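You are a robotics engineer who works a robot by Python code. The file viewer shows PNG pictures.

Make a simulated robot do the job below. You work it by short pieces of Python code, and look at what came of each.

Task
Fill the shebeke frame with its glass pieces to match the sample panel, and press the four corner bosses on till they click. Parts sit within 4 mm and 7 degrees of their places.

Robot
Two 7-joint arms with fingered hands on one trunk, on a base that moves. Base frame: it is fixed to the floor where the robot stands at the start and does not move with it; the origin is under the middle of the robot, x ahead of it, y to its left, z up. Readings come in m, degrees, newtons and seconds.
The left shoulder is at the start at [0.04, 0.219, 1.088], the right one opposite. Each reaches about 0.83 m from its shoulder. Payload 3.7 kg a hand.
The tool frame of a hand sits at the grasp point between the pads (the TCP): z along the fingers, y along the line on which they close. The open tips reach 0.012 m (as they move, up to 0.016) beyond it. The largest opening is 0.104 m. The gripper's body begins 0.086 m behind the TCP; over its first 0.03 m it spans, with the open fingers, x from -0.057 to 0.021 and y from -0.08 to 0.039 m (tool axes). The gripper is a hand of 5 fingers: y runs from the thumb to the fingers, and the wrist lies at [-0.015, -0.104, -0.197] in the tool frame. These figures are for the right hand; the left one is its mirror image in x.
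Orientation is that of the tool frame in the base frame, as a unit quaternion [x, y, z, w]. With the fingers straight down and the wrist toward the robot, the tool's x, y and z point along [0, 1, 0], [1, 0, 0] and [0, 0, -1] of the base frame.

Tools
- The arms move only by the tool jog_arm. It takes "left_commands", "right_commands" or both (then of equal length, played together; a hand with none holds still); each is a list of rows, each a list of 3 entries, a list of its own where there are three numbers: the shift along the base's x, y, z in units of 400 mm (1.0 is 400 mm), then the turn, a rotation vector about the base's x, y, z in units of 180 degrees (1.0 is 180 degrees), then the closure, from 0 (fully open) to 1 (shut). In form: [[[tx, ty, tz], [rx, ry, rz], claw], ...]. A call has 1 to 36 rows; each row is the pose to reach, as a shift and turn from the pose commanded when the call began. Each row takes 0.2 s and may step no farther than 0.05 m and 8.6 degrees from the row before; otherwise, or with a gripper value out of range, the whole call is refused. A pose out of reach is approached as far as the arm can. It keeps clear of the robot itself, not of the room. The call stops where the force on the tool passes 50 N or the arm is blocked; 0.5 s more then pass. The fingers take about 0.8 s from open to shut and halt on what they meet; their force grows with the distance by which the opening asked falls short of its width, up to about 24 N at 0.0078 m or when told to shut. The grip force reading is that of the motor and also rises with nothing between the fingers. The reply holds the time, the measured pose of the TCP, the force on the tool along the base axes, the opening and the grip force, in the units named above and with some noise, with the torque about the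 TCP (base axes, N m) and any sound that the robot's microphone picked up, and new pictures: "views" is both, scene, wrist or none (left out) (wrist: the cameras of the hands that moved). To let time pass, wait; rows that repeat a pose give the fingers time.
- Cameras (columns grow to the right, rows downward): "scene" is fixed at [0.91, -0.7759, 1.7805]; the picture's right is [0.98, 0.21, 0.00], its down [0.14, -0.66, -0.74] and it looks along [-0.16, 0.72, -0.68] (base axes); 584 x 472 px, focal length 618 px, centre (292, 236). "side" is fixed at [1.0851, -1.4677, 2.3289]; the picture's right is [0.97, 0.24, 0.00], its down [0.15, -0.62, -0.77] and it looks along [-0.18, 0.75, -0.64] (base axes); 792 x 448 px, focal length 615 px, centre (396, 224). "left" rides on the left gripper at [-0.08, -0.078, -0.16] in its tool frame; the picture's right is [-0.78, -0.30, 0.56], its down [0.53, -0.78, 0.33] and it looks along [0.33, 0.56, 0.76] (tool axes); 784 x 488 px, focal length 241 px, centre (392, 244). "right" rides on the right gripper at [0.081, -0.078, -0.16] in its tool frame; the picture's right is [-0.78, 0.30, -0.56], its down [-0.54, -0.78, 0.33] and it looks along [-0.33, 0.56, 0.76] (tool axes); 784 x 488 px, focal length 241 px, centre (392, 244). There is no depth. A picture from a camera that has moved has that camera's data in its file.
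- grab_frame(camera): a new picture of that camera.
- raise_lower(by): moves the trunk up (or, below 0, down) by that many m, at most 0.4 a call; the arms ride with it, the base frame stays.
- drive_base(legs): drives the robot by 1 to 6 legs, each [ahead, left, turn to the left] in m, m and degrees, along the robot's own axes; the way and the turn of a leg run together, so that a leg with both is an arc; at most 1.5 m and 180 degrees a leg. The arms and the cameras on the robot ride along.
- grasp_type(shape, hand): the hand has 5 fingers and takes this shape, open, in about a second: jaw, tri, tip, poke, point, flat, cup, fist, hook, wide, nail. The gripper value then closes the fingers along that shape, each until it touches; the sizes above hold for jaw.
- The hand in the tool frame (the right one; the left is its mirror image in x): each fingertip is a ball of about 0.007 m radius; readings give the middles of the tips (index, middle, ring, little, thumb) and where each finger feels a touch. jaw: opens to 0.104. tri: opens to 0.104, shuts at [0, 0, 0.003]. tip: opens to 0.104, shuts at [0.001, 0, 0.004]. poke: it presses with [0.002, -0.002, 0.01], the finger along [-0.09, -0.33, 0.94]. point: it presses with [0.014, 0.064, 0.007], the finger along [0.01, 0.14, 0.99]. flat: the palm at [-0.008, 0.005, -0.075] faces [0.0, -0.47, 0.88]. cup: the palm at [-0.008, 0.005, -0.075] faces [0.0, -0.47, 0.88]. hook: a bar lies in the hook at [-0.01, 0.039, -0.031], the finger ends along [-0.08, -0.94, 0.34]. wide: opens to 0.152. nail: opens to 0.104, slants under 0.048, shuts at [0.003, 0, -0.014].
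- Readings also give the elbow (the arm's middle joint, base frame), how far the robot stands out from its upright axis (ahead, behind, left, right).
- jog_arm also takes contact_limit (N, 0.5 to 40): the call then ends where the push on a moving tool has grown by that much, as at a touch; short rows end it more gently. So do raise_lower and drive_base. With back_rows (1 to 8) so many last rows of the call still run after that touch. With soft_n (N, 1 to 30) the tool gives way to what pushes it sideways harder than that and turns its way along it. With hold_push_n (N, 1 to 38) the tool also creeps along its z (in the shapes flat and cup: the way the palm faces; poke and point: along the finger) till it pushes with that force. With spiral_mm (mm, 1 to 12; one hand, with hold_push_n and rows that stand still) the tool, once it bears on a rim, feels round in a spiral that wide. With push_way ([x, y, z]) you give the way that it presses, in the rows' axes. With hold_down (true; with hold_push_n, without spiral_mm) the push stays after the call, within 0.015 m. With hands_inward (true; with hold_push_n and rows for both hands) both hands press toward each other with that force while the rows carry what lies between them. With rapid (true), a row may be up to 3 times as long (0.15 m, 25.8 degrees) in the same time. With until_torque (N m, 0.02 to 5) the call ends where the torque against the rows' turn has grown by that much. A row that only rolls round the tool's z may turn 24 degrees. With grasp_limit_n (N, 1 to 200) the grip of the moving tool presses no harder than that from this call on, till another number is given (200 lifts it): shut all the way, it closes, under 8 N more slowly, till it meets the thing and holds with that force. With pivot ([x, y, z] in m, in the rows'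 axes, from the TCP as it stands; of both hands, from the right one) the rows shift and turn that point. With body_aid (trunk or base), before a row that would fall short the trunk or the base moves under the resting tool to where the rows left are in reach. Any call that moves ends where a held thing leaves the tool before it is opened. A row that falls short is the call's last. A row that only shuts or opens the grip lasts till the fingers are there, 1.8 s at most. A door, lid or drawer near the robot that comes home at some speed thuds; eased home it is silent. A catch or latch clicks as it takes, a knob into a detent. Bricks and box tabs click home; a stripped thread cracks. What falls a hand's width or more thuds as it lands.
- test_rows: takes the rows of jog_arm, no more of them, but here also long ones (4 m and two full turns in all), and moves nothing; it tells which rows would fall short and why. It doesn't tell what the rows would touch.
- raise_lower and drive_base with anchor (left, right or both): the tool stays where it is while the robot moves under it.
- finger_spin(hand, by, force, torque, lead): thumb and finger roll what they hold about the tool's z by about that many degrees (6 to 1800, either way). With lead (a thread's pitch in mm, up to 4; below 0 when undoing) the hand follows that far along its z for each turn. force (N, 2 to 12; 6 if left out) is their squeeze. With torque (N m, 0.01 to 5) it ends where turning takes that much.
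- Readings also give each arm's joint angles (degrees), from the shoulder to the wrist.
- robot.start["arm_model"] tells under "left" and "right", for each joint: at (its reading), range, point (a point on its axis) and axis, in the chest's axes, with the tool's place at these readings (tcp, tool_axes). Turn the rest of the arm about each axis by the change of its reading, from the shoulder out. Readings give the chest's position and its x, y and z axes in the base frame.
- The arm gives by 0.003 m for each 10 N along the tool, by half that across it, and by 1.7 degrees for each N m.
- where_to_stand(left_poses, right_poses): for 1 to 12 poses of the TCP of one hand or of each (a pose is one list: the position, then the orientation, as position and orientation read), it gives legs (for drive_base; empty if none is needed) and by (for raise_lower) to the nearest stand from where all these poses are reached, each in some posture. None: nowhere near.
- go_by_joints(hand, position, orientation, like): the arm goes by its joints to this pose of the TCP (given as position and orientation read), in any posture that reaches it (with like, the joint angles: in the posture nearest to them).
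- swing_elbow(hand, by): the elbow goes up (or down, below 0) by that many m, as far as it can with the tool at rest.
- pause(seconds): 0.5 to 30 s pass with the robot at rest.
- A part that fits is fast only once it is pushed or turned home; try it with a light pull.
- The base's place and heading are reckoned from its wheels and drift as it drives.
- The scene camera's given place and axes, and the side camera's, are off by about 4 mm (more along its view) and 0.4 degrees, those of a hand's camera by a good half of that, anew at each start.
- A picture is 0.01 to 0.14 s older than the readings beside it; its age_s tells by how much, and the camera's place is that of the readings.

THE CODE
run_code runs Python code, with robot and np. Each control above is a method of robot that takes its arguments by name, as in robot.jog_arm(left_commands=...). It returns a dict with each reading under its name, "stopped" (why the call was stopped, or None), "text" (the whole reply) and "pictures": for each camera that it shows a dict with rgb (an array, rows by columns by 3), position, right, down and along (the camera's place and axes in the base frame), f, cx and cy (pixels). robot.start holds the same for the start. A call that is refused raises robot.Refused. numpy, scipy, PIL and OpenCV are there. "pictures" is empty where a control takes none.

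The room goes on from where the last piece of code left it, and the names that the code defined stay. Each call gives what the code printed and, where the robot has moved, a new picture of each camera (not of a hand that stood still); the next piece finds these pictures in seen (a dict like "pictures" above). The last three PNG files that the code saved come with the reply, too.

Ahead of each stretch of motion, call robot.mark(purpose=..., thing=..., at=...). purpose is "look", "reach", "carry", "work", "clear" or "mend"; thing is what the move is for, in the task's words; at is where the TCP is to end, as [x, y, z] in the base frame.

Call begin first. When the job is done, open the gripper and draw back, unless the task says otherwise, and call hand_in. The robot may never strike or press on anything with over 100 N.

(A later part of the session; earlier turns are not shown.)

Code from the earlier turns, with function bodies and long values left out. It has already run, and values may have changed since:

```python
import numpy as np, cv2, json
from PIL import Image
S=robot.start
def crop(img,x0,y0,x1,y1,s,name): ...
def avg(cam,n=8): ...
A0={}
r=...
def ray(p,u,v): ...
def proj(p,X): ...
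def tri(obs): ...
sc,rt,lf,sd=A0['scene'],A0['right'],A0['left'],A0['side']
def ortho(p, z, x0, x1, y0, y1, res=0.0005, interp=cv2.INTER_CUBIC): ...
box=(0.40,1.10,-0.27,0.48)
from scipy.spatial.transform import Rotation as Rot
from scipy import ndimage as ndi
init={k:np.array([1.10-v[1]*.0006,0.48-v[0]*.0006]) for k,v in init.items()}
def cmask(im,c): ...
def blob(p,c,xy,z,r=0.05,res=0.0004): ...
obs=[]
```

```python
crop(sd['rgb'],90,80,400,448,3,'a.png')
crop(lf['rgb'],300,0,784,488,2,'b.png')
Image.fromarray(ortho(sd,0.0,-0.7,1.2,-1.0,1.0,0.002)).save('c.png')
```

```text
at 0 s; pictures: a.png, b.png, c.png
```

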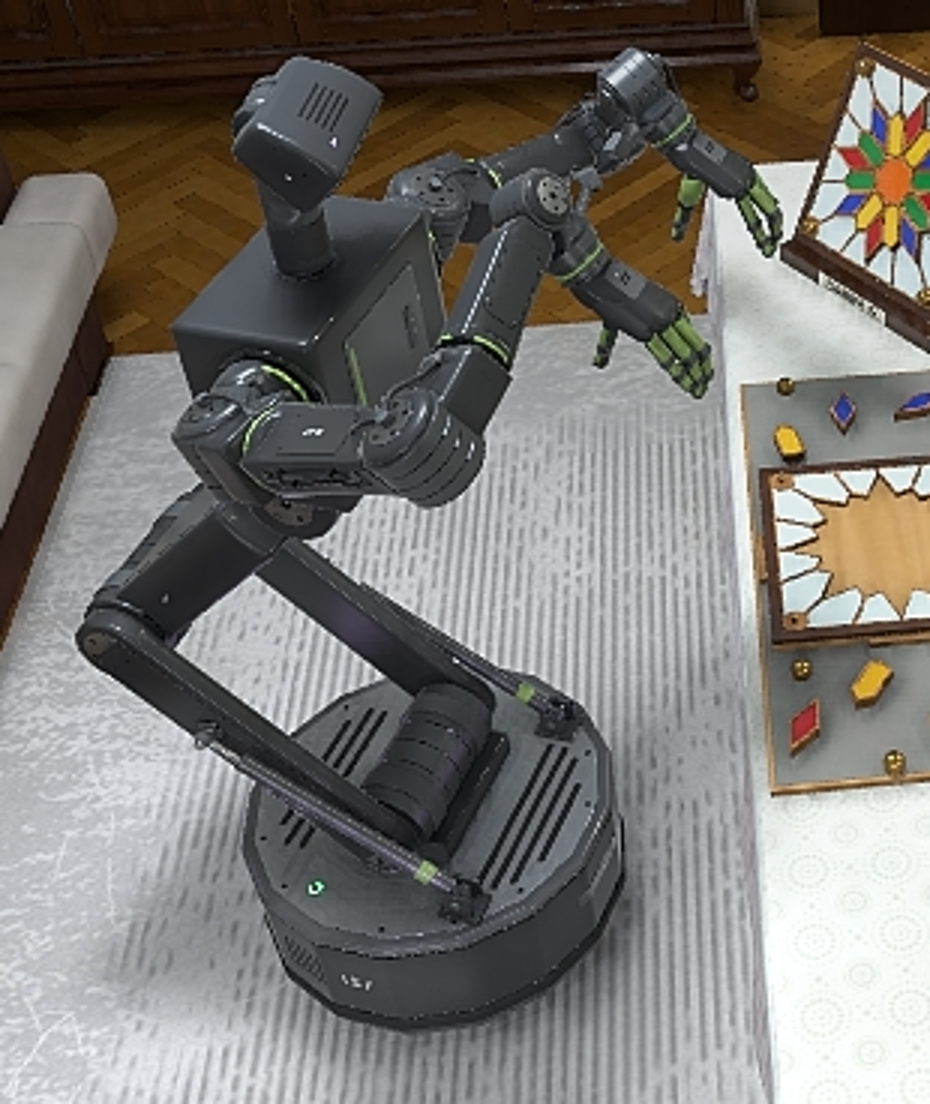

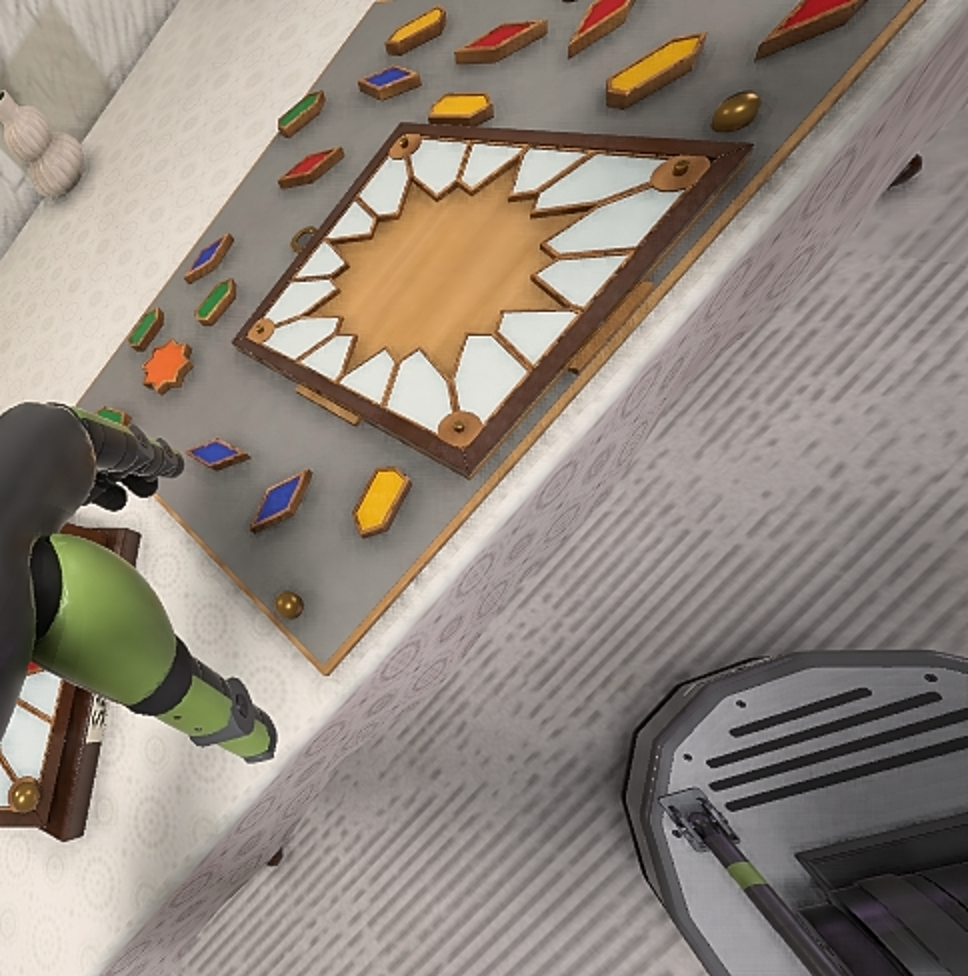

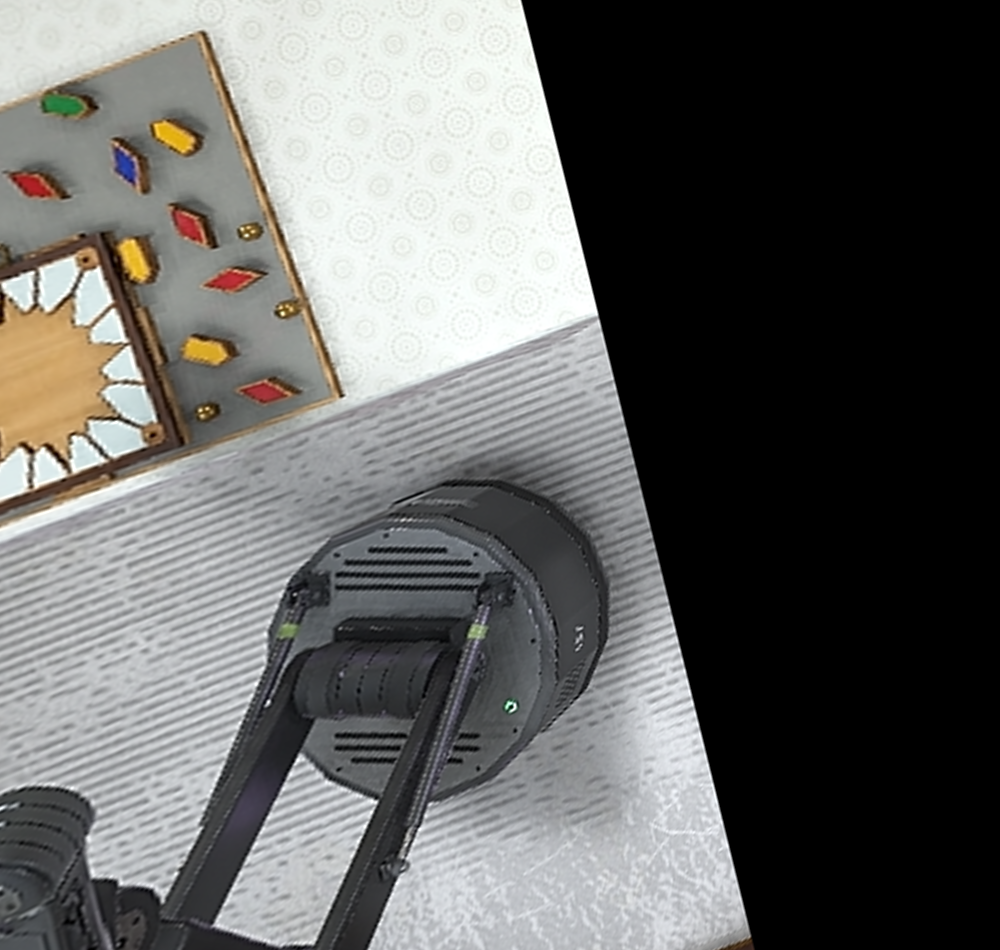

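```python
def hit(p,u,v,z):
    d=ray(p,u,v);return p['position']+d*(z-p['position'][2])/d[2]
th=np.radians(20.5);n_=np.array([np.cos(th),np.sin(th),0]);l_=np.array([-np.sin(th),np.cos(th),0])
def uv(X): return np.round([X@n_,X@l_,X[2]],3)
print('legs',uv(hit(lf,747,92,0)),uv(hit(lf,437,431,0)))
print('edge',uv(hit(lf,300+470/2,540/2,0.78)),uv(hit(lf,300+250/2,790/2,0.78)),uv(hit(rt,200,268,0.78)))
for (p,u,v) in [(lf,300+545/2,545/2),(lf,300+300/2,815/2),(rt,200,289)]:
    d=ray(p,u,v);t=(0.475-p['position']@n_)/(d@n_);print('hem',uv(p['position']+t*d))
for k,xy in init.items(): print(k,uv(np.array([*xy,0.8])))
print('frame',uv(np.array([0.663,0.102,.8])))
# sample corners
print(tri([(sc,200+540/6,5+1030/6),(sd,325+450/6,185+75/6),(rt,147/3,193/3)]))
print('sample top',tri([(sc,200+312/6,5+62/6),(sd,90+862/3,80+45/3)]),tri([(sc,200+808/6,5+275/6),(sd,428,121),(lf,202,229)]))
```

```text
legs [ 0.526 -1.022  0.   ] [0.499 0.763 0.   ]
edge [0.472 0.051 0.78 ] [0.467 0.328 0.78 ] [ 0.472 -0.007  0.78 ]
hem [ 0.475 -0.043  0.464]
hem [0.475 0.47  0.402]
hem [0.475 0.002 0.573]
G1 [0.902 0.179 0.8  ]
G2 [0.97  0.052 0.8  ]
G3 [ 0.883 -0.024  0.8  ]
G4 [ 0.988 -0.301  0.8  ]
O [0.884 0.08  0.8  ]
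B1 [ 0.956 -0.073  0.8  ]
B2 [ 0.88  -0.351  0.8  ]
B3 [0.725 0.127 0.8  ]
B4 [0.623 0.123 0.8  ]
R1 [ 0.9   -0.224  0.8  ]
R2 [ 0.778 -0.396  0.8  ]
R3 [ 0.69  -0.421  0.8  ]
R4 [ 0.538 -0.416  0.8  ]
Y1 [ 0.895 -0.421  0.8  ]
Y2 [ 0.759 -0.316  0.8  ]
Y3 [ 0.615 -0.363  0.8  ]
Y4 [0.548 0.064 0.8  ]
frame [ 0.657 -0.137  0.8  ]
(array([0.61919018, 0.51117963, 0.77814701]), [array([-1.8,  0.6]), array([0.8, 0.3]), array([-1.4, -2.4])])
sample top (array([0.45983505, 0.76864427, 1.09848629]), [array([-1.8,  0.2]), array([ 1.1, -0.1])]) (array([0.69952794, 0.66209505, 1.07094734]), [array([-2.5,  1.1]), array([ 1.4, -0.7]), array([ 0. , -0.3])])
at 0 s; pictures: none, as the robot has not moved
```

```python
AM=S['arm_model']
def rotm(a,t):
    K=np.array([[0,-a[2],a[1]],[a[2],0,-a[0]],[-a[1],a[0],0]]);return np.eye(3)+np.sin(t)*K+(1-np.cos(t))*K@K
MD={h:dict(at=np.radians(AM[h]['at']),rng=np.radians(AM[h]['range']),P=np.array(AM[h]['point']),A=np.array([np.array(a)/np.linalg.norm(a) for a in AM[h]['axis']]),tcp=np.array(AM[h]['tcp']),R=Rot.from_matrix(np.array(AM[h]['tool_axes']).T).as_matrix()) for h in ['left','right']}
def fk(h,q):
    m=MD[h];R=np.eye(3);t=np.zeros(3);ps=[];ax=[]
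    for i in range(7):
        ps.append(R@m['P'][i]+t);ax.append(R@m['A'][i])
        Ri=rotm(m['A'][i],q[i]-m['at'][i]);ti=m['P'][i]-Ri@m['P'][i]
        t=R@ti+t;R=R@Ri
    return R@m['tcp']+t,R@m['R'],np.array(ps),np.array(ax)
def ik(h,p,R,q0,it=60,marg=np.radians(4)):
    m=MD[h];q=q0.copy();lo=m['rng'][:,0]+marg;hi=m['rng'][:,1]-marg
    for k in range(it):
        pp,RR,ps,ax=fk(h,q)
        e=np.r_[p-pp,0.3*Rot.from_matrix(R@RR.T).as_rotvec()]
        if np.linalg.norm(e)<3e-4: return q,True
        J=np.vstack([np.cross(ax,pp-ps).T,0.3*ax.T])
        w=np.ones(7)
        for _ in range(3):
            Jw=J*w;dq=w*(Jw.T@np.linalg.solve(Jw@Jw.T+1e-4*np.eye(6),e))
            bad=((q<=lo+1e-6)&(dq<0))|((q>=hi-1e-6)&(dq>0))
            if not bad.any():break
            w[bad]=0
        s=np.abs(dq).max()
        if s>0.3:dq*=0.3/s
        q=np.clip(q+dq,lo,hi)
    return q,False
R0=np.array([[0,1,0],[1,0,0],[0,0,-1.]]).T
def Rz(d): return rotm(np.array([0,0,1.]),np.radians(d))
def Ryaw(d): return Rz(d)@R0     # tool y points along heading d
def yawrange(h,pc):
    # pc in chest axes
    out=[];y0=30 if h=='right' else -30
    q0=np.radians([40,40,-20,70,60,-50,30]) if h=='left' else np.radians([40,40,-20,70,-60,50,-30])
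    res={}
    for ys in [y0,0,2*y0,-y0]:
        q,ok=ik(h,pc,Ryaw(ys),q0,100)
        if ok:break
    if not ok:return None
    for sg in [-1,1]:
        qq=q;y=ys
        while abs(y)<200:
            q2,ok=ik(h,pc,Ryaw(y+sg*10),qq,25)
            if not ok:break
            qq=q2;y+=sg*10
        out.append(y)
    return out
PUV={k:uv(np.array([*xy,0.8]))[:2] for k,xy in init.items()}
PUV.update({'F':np.array([.657,-.137]),'Fn':np.array([.57,-.137]),'Ff':np.array([.745,-.137]),'bL':uv(np.array([0.447,0.365,0]))[:2],'b2':uv(np.array([0.615,-0.117,0]))[:2],'b3':uv(np.array([0.853,-0.172,0]))[:2],'b4':uv(np.array([0.752,-0.222,0]))[:2]})
import time
t=time.time()
for ub,zc in [(0.27,1.12),(0.27,1.20)]:
    print('base u',ub,'chest z',zc)
    for k,p in PUV.items():
        pc=np.array([p[0]-ub,p[1]+0.137,0.797-zc])
        print(' ',k,np.round(pc[:2],2),'L',yawrange('left',pc),'R',yawrange('right',pc))
print(time.time()-t)
```

```text
base u 0.27 chest z 1.12
  G1 [0.63 0.32] L [-60, 100] R None
  G2 [0.7  0.19] L [-40, 50] R None
  G3 [0.61 0.11] L [-90, 90] R [-10, 70]
  G4 [ 0.72 -0.16] L None R [-30, 30]
  O [0.61 0.22] L [-90, 100] R None
  B1 [0.69 0.06] L [-50, 40] R None
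  B2 [ 0.61 -0.21] L None R [-100, 90]
  B3 [0.45 0.26] L [-200, 110] R None
  B4 [0.35 0.26] L [-200, 0] R None
  R1 [ 0.63 -0.09] L [-60, 20] R [-70, 80]
  R2 [ 0.51 -0.26] L None R [-120, 190]
  R3 [ 0.42 -0.28] L [-80, -60] R [-100, 200]
  R4 [ 0.27 -0.28] L [-120, -60] R [50, 200]
  Y1 [ 0.62 -0.28] L None R [-100, 70]
  Y2 [ 0.49 -0.18] L [-110, 10] R [-110, 200]
  Y3 [ 0.34 -0.23] L [-140, -20] R [20, 200]
  Y4 [0.28 0.2 ] L None R [20, 160]
  F [0.39 0.  ] L [-200, 30] R [-70, 200]
  Fn [0.3 0. ] L [-200, 30] R [-40, 200]
  Ff [0.48 0.  ] L [-200, 40] R [-100, 200]
  bL [0.28 0.32] L [-200, -30] R None
  b2 [ 0.26 -0.19] L [-170, -20] R None
  b3 [ 0.47 -0.32] L None R [-120, 190]
  b4 [ 0.36 -0.33] L None R [-100, 200]
base u 0.27 chest z 1.2
  G1 [0.63 0.32] L [-50, 90] R None
  G2 [0.7  0.19] L [-20, 40] R None
  G3 [0.61 0.11] L [-80, 70] R [0, 50]
  G4 [ 0.72 -0.16] L None R [-10, 0]
  O [0.61 0.22] L [-70, 90] R None
  B1 [0.69 0.06] L [-30, 20] R None
  B2 [ 0.61 -0.21] L None R [-90, 80]
  B3 [0.45 0.26] L [-200, 110] R None
  B4 [0.35 0.26] L [-200, 100] R [30, 110]
  R1 [ 0.63 -0.09] L [-50, 0] R [-60, 70]
  R2 [ 0.51 -0.26] L None R [-130, 170]
  R3 [ 0.42 -0.28] L None R [-110, 200]
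  R4 [ 0.27 -0.28] L [-110, -50] R [10, 200]
  Y1 [ 0.62 -0.28] L None R [-90, 60]
  Y2 [ 0.49 -0.18] L [-100, 0] R [-110, 200]
  Y3 [ 0.34 -0.23] L [-130, -10] R [-80, 200]
  Y4 [0.28 0.2 ] L [-200, -20] R [0, 150]
  F [0.39 0.  ] L [-200, 50] R [-50, 200]
  Fn [0.3 0. ] L [-200, 50] R [-50, 200]
  Ff [0.48 0.  ] L [-160, 60] R [-60, 160]
  bL [0.28 0.32] L [-100, 110] R None
  b2 [ 0.26 -0.19] L [-160, 0] R [40, 200]
  b3 [ 0.47 -0.32] L None R [-130, 180]
  b4 [ 0.36 -0.33] L None R [-110, 200]
20.430805206298828
at 0 s; pictures: none, as the robot has not moved
```

```python
# sample: boss centres as corners (TL,TR,BR,BL)
src=np.float32([[322,135],[716,318],[522,857],[162,648]])/6+np.float32([200,5])-0.5
dst=np.float32([[100,100],[700,100],[700,700],[100,700]])+np.float32([0,60])
Hm=cv2.getPerspectiveTransform(src,dst)
Image.fromarray(cv2.warpPerspective(sc['rgb'],Hm,(800,860),flags=cv2.INTER_CUBIC)).save('a.png')
def vortho(p,u,v0,v1,z0,z1,res=0.002):
    H=int((z1-z0)/res);W=int((v1-v0)/res)
    Z,V=np.meshgrid(z1-(np.arange(H)+.5)*res,v1-(np.arange(W)+.5)*res,indexing='ij')
    Pw=(u*n_+V[...,None]*l_+Z[...,None]*np.array([0,0,1])).reshape(-1,3)
    q=proj(p,Pw).reshape(H,W,2).astype(np.float32)-.5
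    return cv2.remap(p['rgb'],q[...,0],q[...,1],cv2.INTER_CUBIC)
Image.fromarray(np.vstack([vortho(lf,0.468,-0.6,0.6,0.0,0.8),vortho(rt,0.468,-0.6,0.6,0.0,0.8)])).resize((900,1200)).save('b.png')
crop(sc['rgb'],150,60,250,200,6,'c.png')
```

```text
at 0 s; pictures: a.png, b.png, c.png
```

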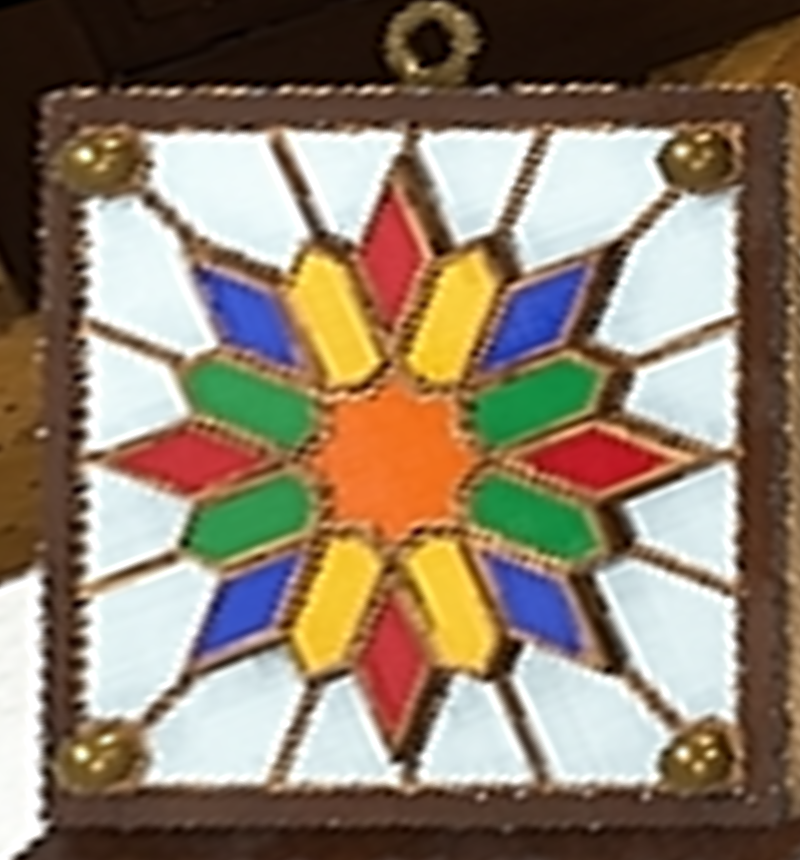

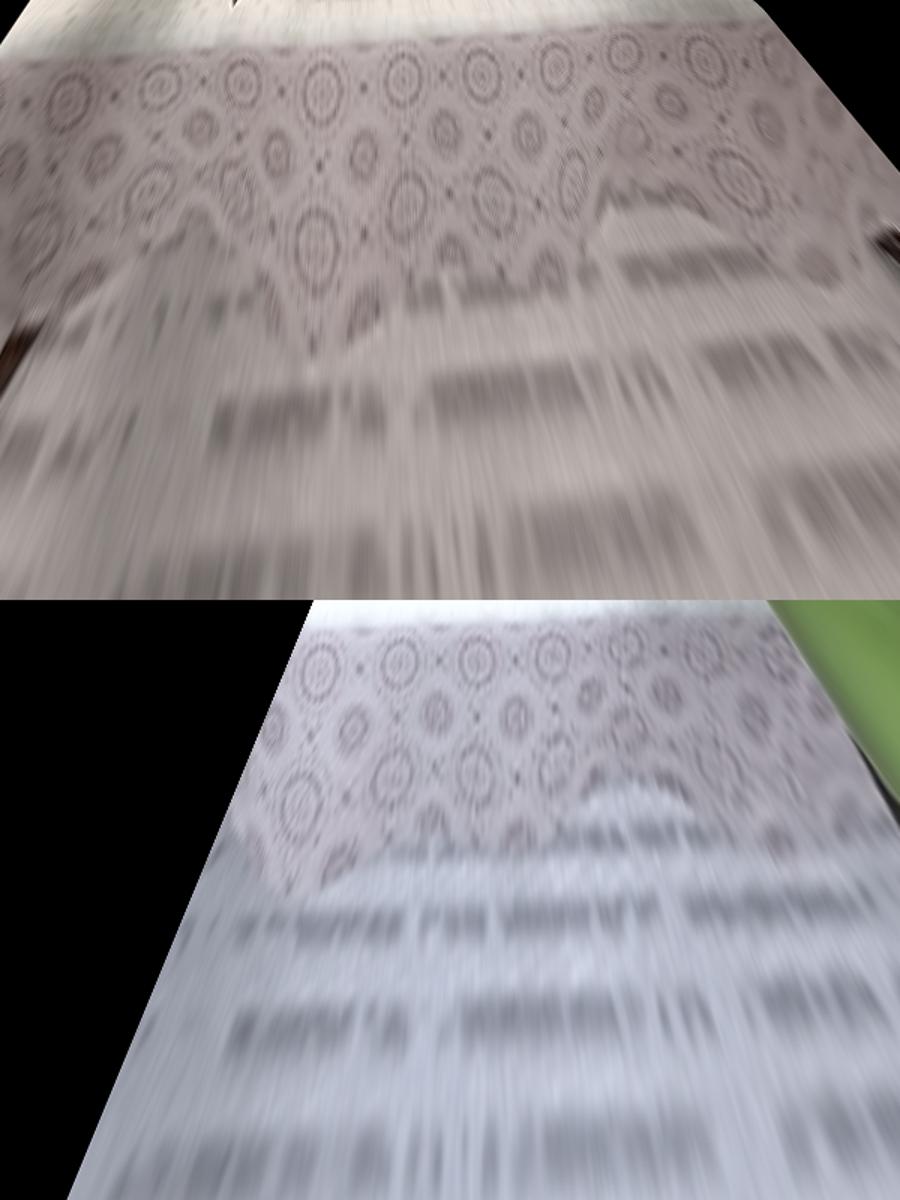

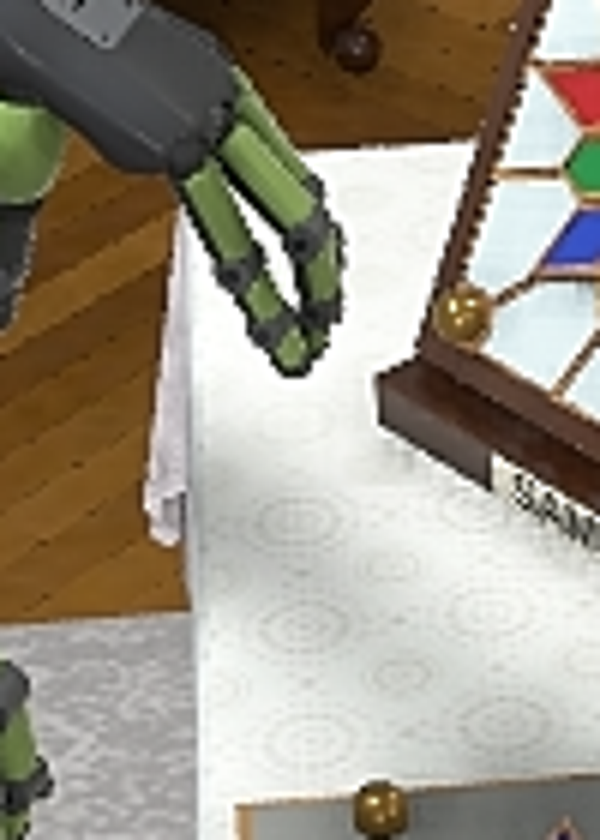

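```python
def ortho2(p,c,ang,z,hx,hy,res=0.0003,interp=cv2.INTER_CUBIC):
    a=np.radians(ang);e1=np.array([np.cos(a),np.sin(a),0]);e2=np.array([-np.sin(a),np.cos(a),0])
    H=int(round(2*hx/res));W=int(round(2*hy/res))
    U,V=np.meshgrid(hx-(np.arange(H)+.5)*res,hy-(np.arange(W)+.5)*res,indexing='ij')
    Pw=(np.array([c[0],c[1],z])+U[...,None]*e1+V[...,None]*e2).reshape(-1,3)
    q=proj(p,Pw).reshape(H,W,2).astype(np.float32)-.5
    q[((Pw-p['position'])@p['along']).reshape(H,W)<0.01]=-10
    return cv2.remap(p['rgb'],q[...,0],q[...,1],interp)
Image.fromarray(ortho2(rt,(0.663,0.102),20.5,0.804,0.16,0.16,0.00025)).save('a.png')
ims=[]
for k,ang in [('Y4',124),('B3',51),('B4',106),('O',0)]:
    ims.append(np.vstack([ortho2(p,init[k],ang,0.80,0.05,0.04,0.00025) for p in (rt,lf,sc)]))
Image.fromarray(np.hstack(ims)).save('b.png')
```

```text
at 0 s; pictures: a.png, b.png
```

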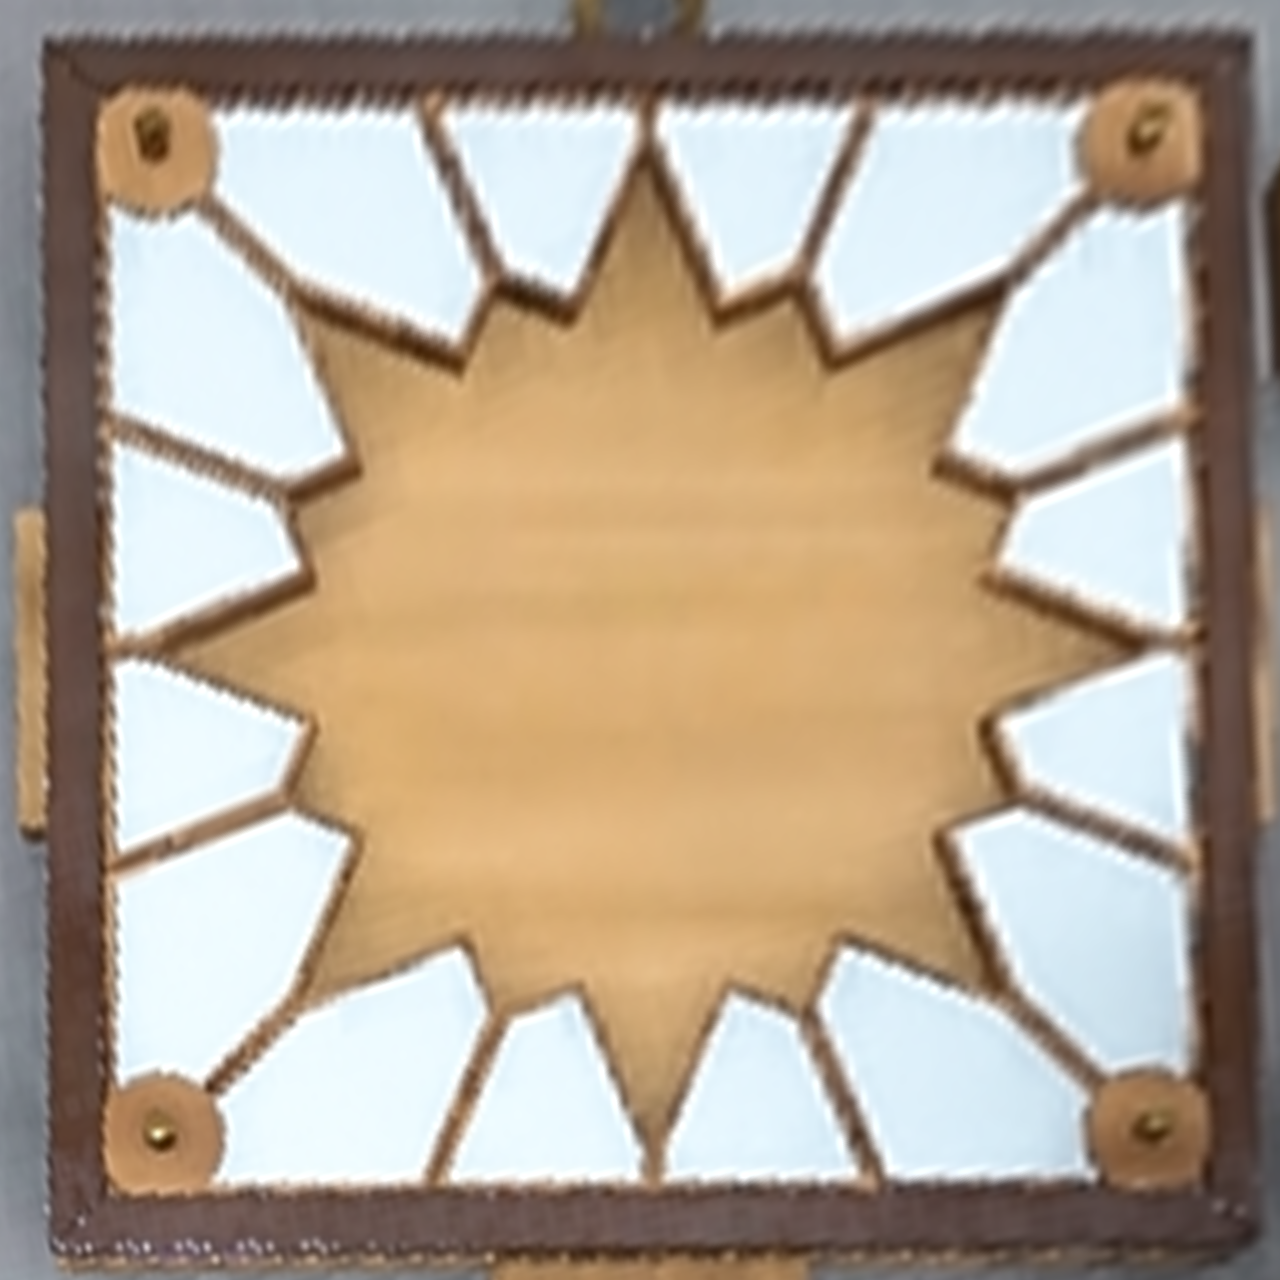

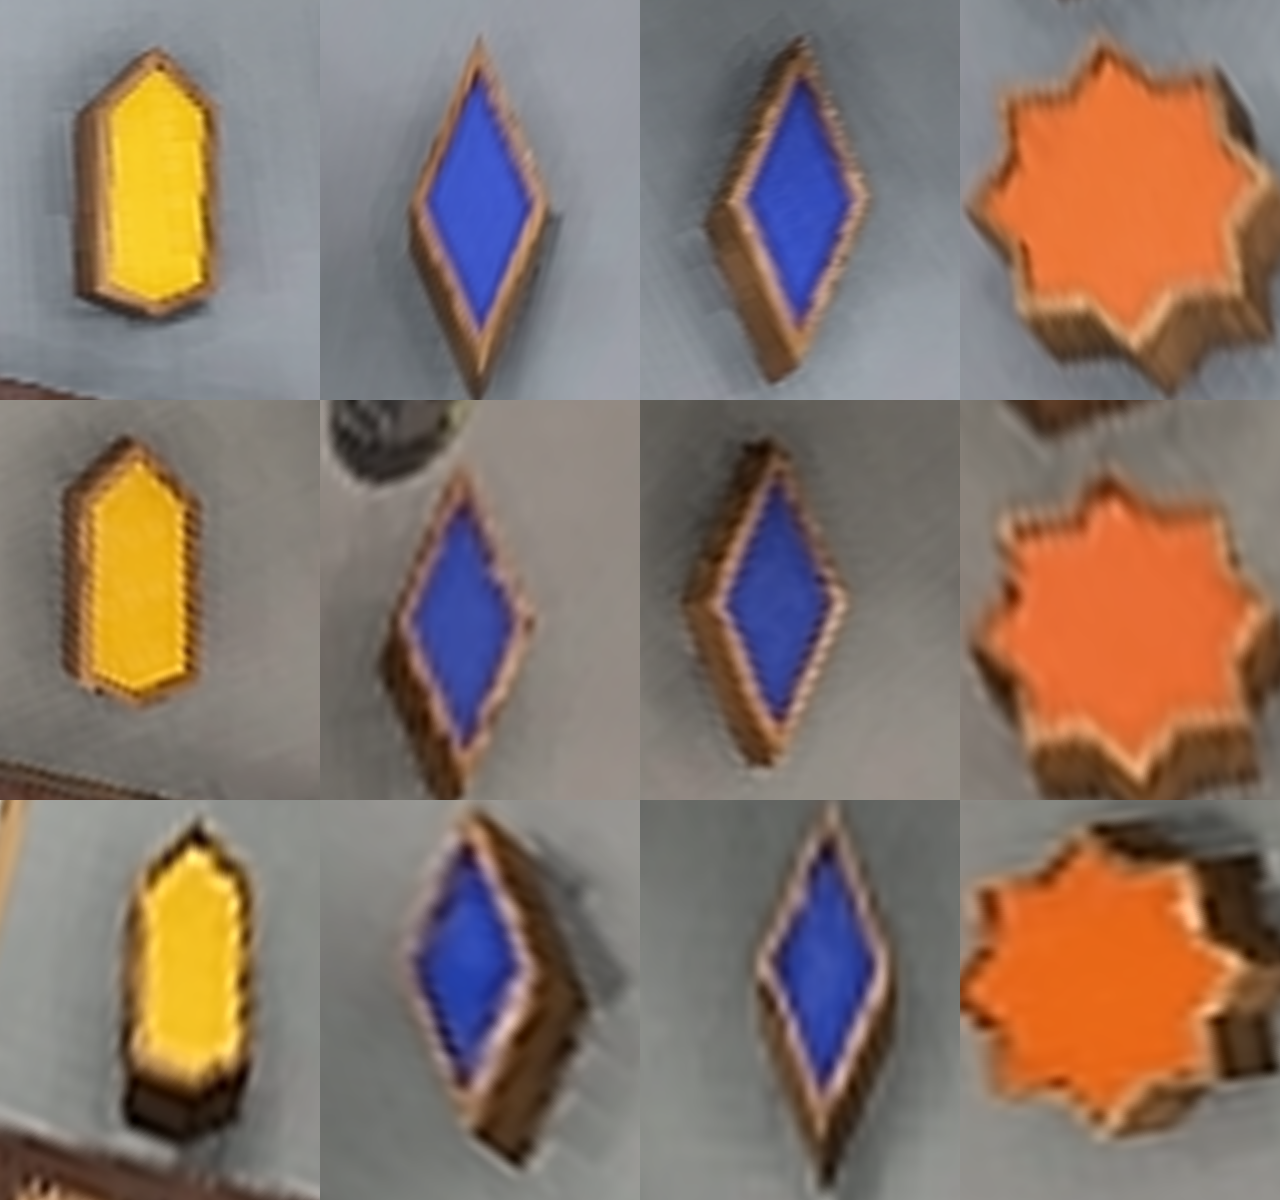

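```python
def rel_rows(p0,Rc,poses):
    return [[list(map(float,(np.array(p)-p0)/0.4)),list(map(float,Rot.from_matrix(R@Rc.T).as_rotvec()/np.pi)),float(c)] for p,R,c in poses]
def slot(kind,ang):
    r={'P':0.064,'D':0.084}[kind];return PUV['F']+r*np.array([np.cos(np.radians(ang)),np.sin(np.radians(ang))])
def emu(h,seq,ub,vb,dz):
    p0=np.array(S[h+'_position']);Rc=Rot.from_quat(S[h+'_orientation']).as_matrix()
    poses=[];yprev=0
    for xy,y in seq:
        p=np.array([xy[0]-ub,xy[1]-vb,0.795-dz])
        poses.append((p,Ryaw(y),0))
    r=robot.test_rows(**{h+'_commands':rel_rows(p0,Rc,poses)})
    return r['text']
F=PUV['F']
for ub,dz in [(0.29,0.07)]:
    for nm,h,seq in [('O','left',[(PUV['O'],0),(F,-22)]),('G1a','left',[(PUV['O'],30),(PUV['G1'],107.5),(slot('P',-67.5),22.5)]),('G1b','left',[(PUV['G1'],-72.5),(slot('P',67.5),-22.5)]),
       ('G2','left',[(PUV['G2'],3.5),(slot('P',112.5),-60),(slot('P',112.5),-157.5)]),('B1','left',[(PUV['B1'],9),(slot('D',45),-22.5)]),
       ('Y4','left',[(PUV['Y4'],13.5),(slot('P',22.5),-67.5)]),('G4','right',[(PUV['G4'],-28.5),(slot('P',67.5),60),(slot('P',67.5),157.5)]),
       ('Y1','right',[(PUV['Y1'],-52.5),(slot('P',157.5),67.5)]),('Y3','right',[(PUV['Y3'],-32.5),(slot('P',-22.5),67.5)])]:
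        print(nm,emu(h,seq,ub,-0.137,dz))
```

```text
O every row is in reach
left fingertips at the last pose, as now bent (base frame): [[0.417, -0.028, 0.722], [0.424, -0.012, 0.721], [0.431, 0.003, 0.725], [0.434, 0.018, 0.744], [0.31, 0.021, 0.723]]
G1a every row is in reach
left fingertips at the last pose, as now bent (base frame): [[0.445, -0.043, 0.722], [0.44, -0.027, 0.721], [0.434, -0.011, 0.725], [0.426, 0.002, 0.744], [0.335, -0.082, 0.723]]
G1b every row is in reach
left fingertips at the last pose, as now bent (base frame): [[0.441, 0.031, 0.722], [0.448, 0.046, 0.721], [0.456, 0.061, 0.725], [0.459, 0.076, 0.744], [0.335, 0.081, 0.723]]
G2 every row is in reach
left fingertips at the last pose, as now bent (base frame): [[0.285, 0.042, 0.722], [0.29, 0.026, 0.721], [0.296, 0.01, 0.725], [0.304, -0.003, 0.744], [0.395, 0.081, 0.723]]
B1 every row is in reach
left fingertips at the last pose, as now bent (base frame): [[0.476, 0.031, 0.722], [0.483, 0.046, 0.721], [0.491, 0.062, 0.725], [0.494, 0.077, 0.744], [0.37, 0.081, 0.723]]
Y4 left hand would fall short: row 1, 2 (row 1: joint 4 at its end (1 is at the shoulder); short by 0.264 m and 9.0 degrees; another posture of the arm reaches the last pose; with body_aid the robot looks for a place from which the rows are in reach)
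left fingertips at the last pose, as now bent (base frame): [[0.441, -0.032, 0.722], [0.457, -0.026, 0.721], [0.473, -0.021, 0.725], [0.486, -0.012, 0.744], [0.402, 0.078, 0.723]]
G4 right hand would fall short: row 3 (row 3: joint 3, 5 at its end (1 is at the shoulder); short by 0.002 m and 52.0 degrees; another posture of the arm reaches the last pose; with body_aid the robot looks for a place from which the rows are in reach)
right fingertips at the last pose, as now bent (base frame): [[0.334, 0.074, 0.72], [0.339, 0.09, 0.719], [0.346, 0.106, 0.723], [0.353, 0.119, 0.742], [0.444, 0.035, 0.721]]
Y1 every row is in reach
right fingertips at the last pose, as now bent (base frame): [[0.322, 0.079, 0.72], [0.339, 0.073, 0.719], [0.354, 0.066, 0.723], [0.367, 0.059, 0.742], [0.283, -0.032, 0.721]]
Y3 every row is in reach
right fingertips at the last pose, as now bent (base frame): [[0.441, 0.03, 0.72], [0.457, 0.024, 0.719], [0.472, 0.017, 0.723], [0.486, 0.01, 0.742], [0.401, -0.081, 0.721]]
at 0 s; pictures: scene, side
```

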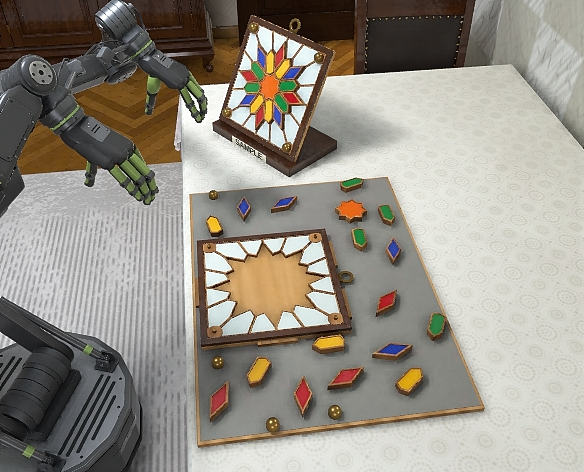

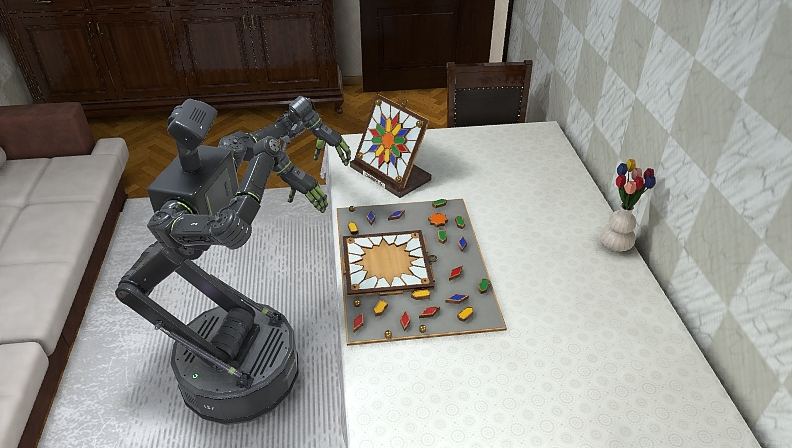

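```python
D=0.29*n_-0.137*l_
hd=20.7
leg=(Rz(-hd/2)@D)/(np.sin(np.radians(hd/2))/np.radians(hd/2))
print(D,leg)
robot.mark(purpose='reach',thing='orange star glass piece',at=[0.80,0.384,0.80])
r=robot.raise_lower(by=0.07);print(r['text'])
r=robot.drive_base(legs=[[float(leg[0]),float(leg[1]),hd]]);print(r['text'])
```

```text
[ 0.31961335 -0.02676395  0.        ] [ 0.3112946  -0.08420766  0.        ]
time: 1.4
left_position: [0.3893, 0.3188, 1.1215]
left_orientation: [0.708, 0.707, -0.002, -0.001]
left_ft_force: [-0.5, 0.4, 0.3]
left_ft_torque: [-0.02, 0.0, -0.03]
left_opening: 0.1037
left_gripper_force: 0.2
left_shape: jaw
left_fingertips: [[-0.006, 0.0583, 0.0024], [0.012, 0.0592, 0.004], [0.0282, 0.0609, -0.0003], [0.0438, 0.0572, -0.0191], [0.0001, -0.0591, 0.0017]]
left_joint angles: [63.0, 68.8, -21.0, 126.6, 78.3, -106.4, 43.4]
left_elbow: [0.1568, 0.5163, 1.1181]
right_position: [0.426, -0.0128, 1.18]
right_orientation: [0.707, 0.707, -0.002, 0.0]
right_ft_force: [0.2, 0.3, 0.2]
right_ft_torque: [-0.01, 0.0, -0.01]
right_opening: 0.1038
right_gripper_force: 0.1
right_shape: jaw
right_fingertips: [[0.0058, 0.0572, 0.0035], [-0.011, 0.0583, 0.0042], [-0.0284, 0.0592, 0.0], [-0.0431, 0.0572, -0.0194], [-0.0002, -0.0584, 0.0017]]
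right_joint angles: [112.8, 19.9, -73.3, 105.9, -99.8, 104.8, -97.3]
right_elbow: [0.319, -0.3112, 1.281]
trunk travel left (down, up): [-0.395, 0.076]
robot x, y, heading: [0.0006, -0.0009, 0.0]
stands out: [0.502, 0.347, 0.592, 0.372]
chest position: [0.0023, 0.0016, 1.1645]
chest axes: [[1.0, 0.0, -0.0017], [0.0, 1.0, -0.0015], [0.0017, 0.0015, 1.0]]
time: 4.4
left_position: [0.5827, 0.4067, 1.1231]
left_orientation: [0.573, 0.819, -0.002, -0.001]
left_ft_force: [-0.2, -0.2, -0.4]
left_ft_torque: [0.01, 0.02, -0.03]
left_opening: 0.1037
left_gripper_force: 0.1
left_shape: jaw
left_fingertips: [[-0.006, 0.0583, 0.0024], [0.012, 0.0592, 0.004], [0.0282, 0.0609, -0.0003], [0.0438, 0.0572, -0.0191], [0.0001, -0.0591, 0.0017]]
left_joint angles: [63.2, 68.8, -21.0, 126.5, 78.4, -106.5, 43.4]
left_elbow: [0.2957, 0.511, 1.1202]
right_position: [0.73, 0.1059, 1.18]
right_orientation: [0.573, 0.819, -0.002, 0.0]
right_ft_force: [-0.7, -0.1, -0.6]
right_ft_torque: [0.04, 0.01, -0.01]
right_opening: 0.1038
right_gripper_force: 0.1
right_shape: jaw
right_fingertips: [[0.0058, 0.0572, 0.0035], [-0.011, 0.0583, 0.0042], [-0.0284, 0.0592, 0.0], [-0.0431, 0.0572, -0.0194], [-0.0002, -0.0584, 0.0017]]
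right_joint angles: [112.9, 19.9, -73.2, 105.9, -99.8, 104.8, -97.3]
right_elbow: [0.7322, -0.208, 1.2797]
trunk travel left (down, up): [-0.394, 0.077]
robot x, y, heading: [0.3269, -0.0259, 20.0]
stands out: [0.503, 0.347, 0.591, 0.372]
chest position: [0.3283, -0.0248, 1.1648]
chest axes: [[0.9393, 0.3431, -0.002], [-0.3432, 0.9393, -0.0014], [0.0014, 0.002, 1.0]]
at 4 s; pictures: scene, right, left, side
```

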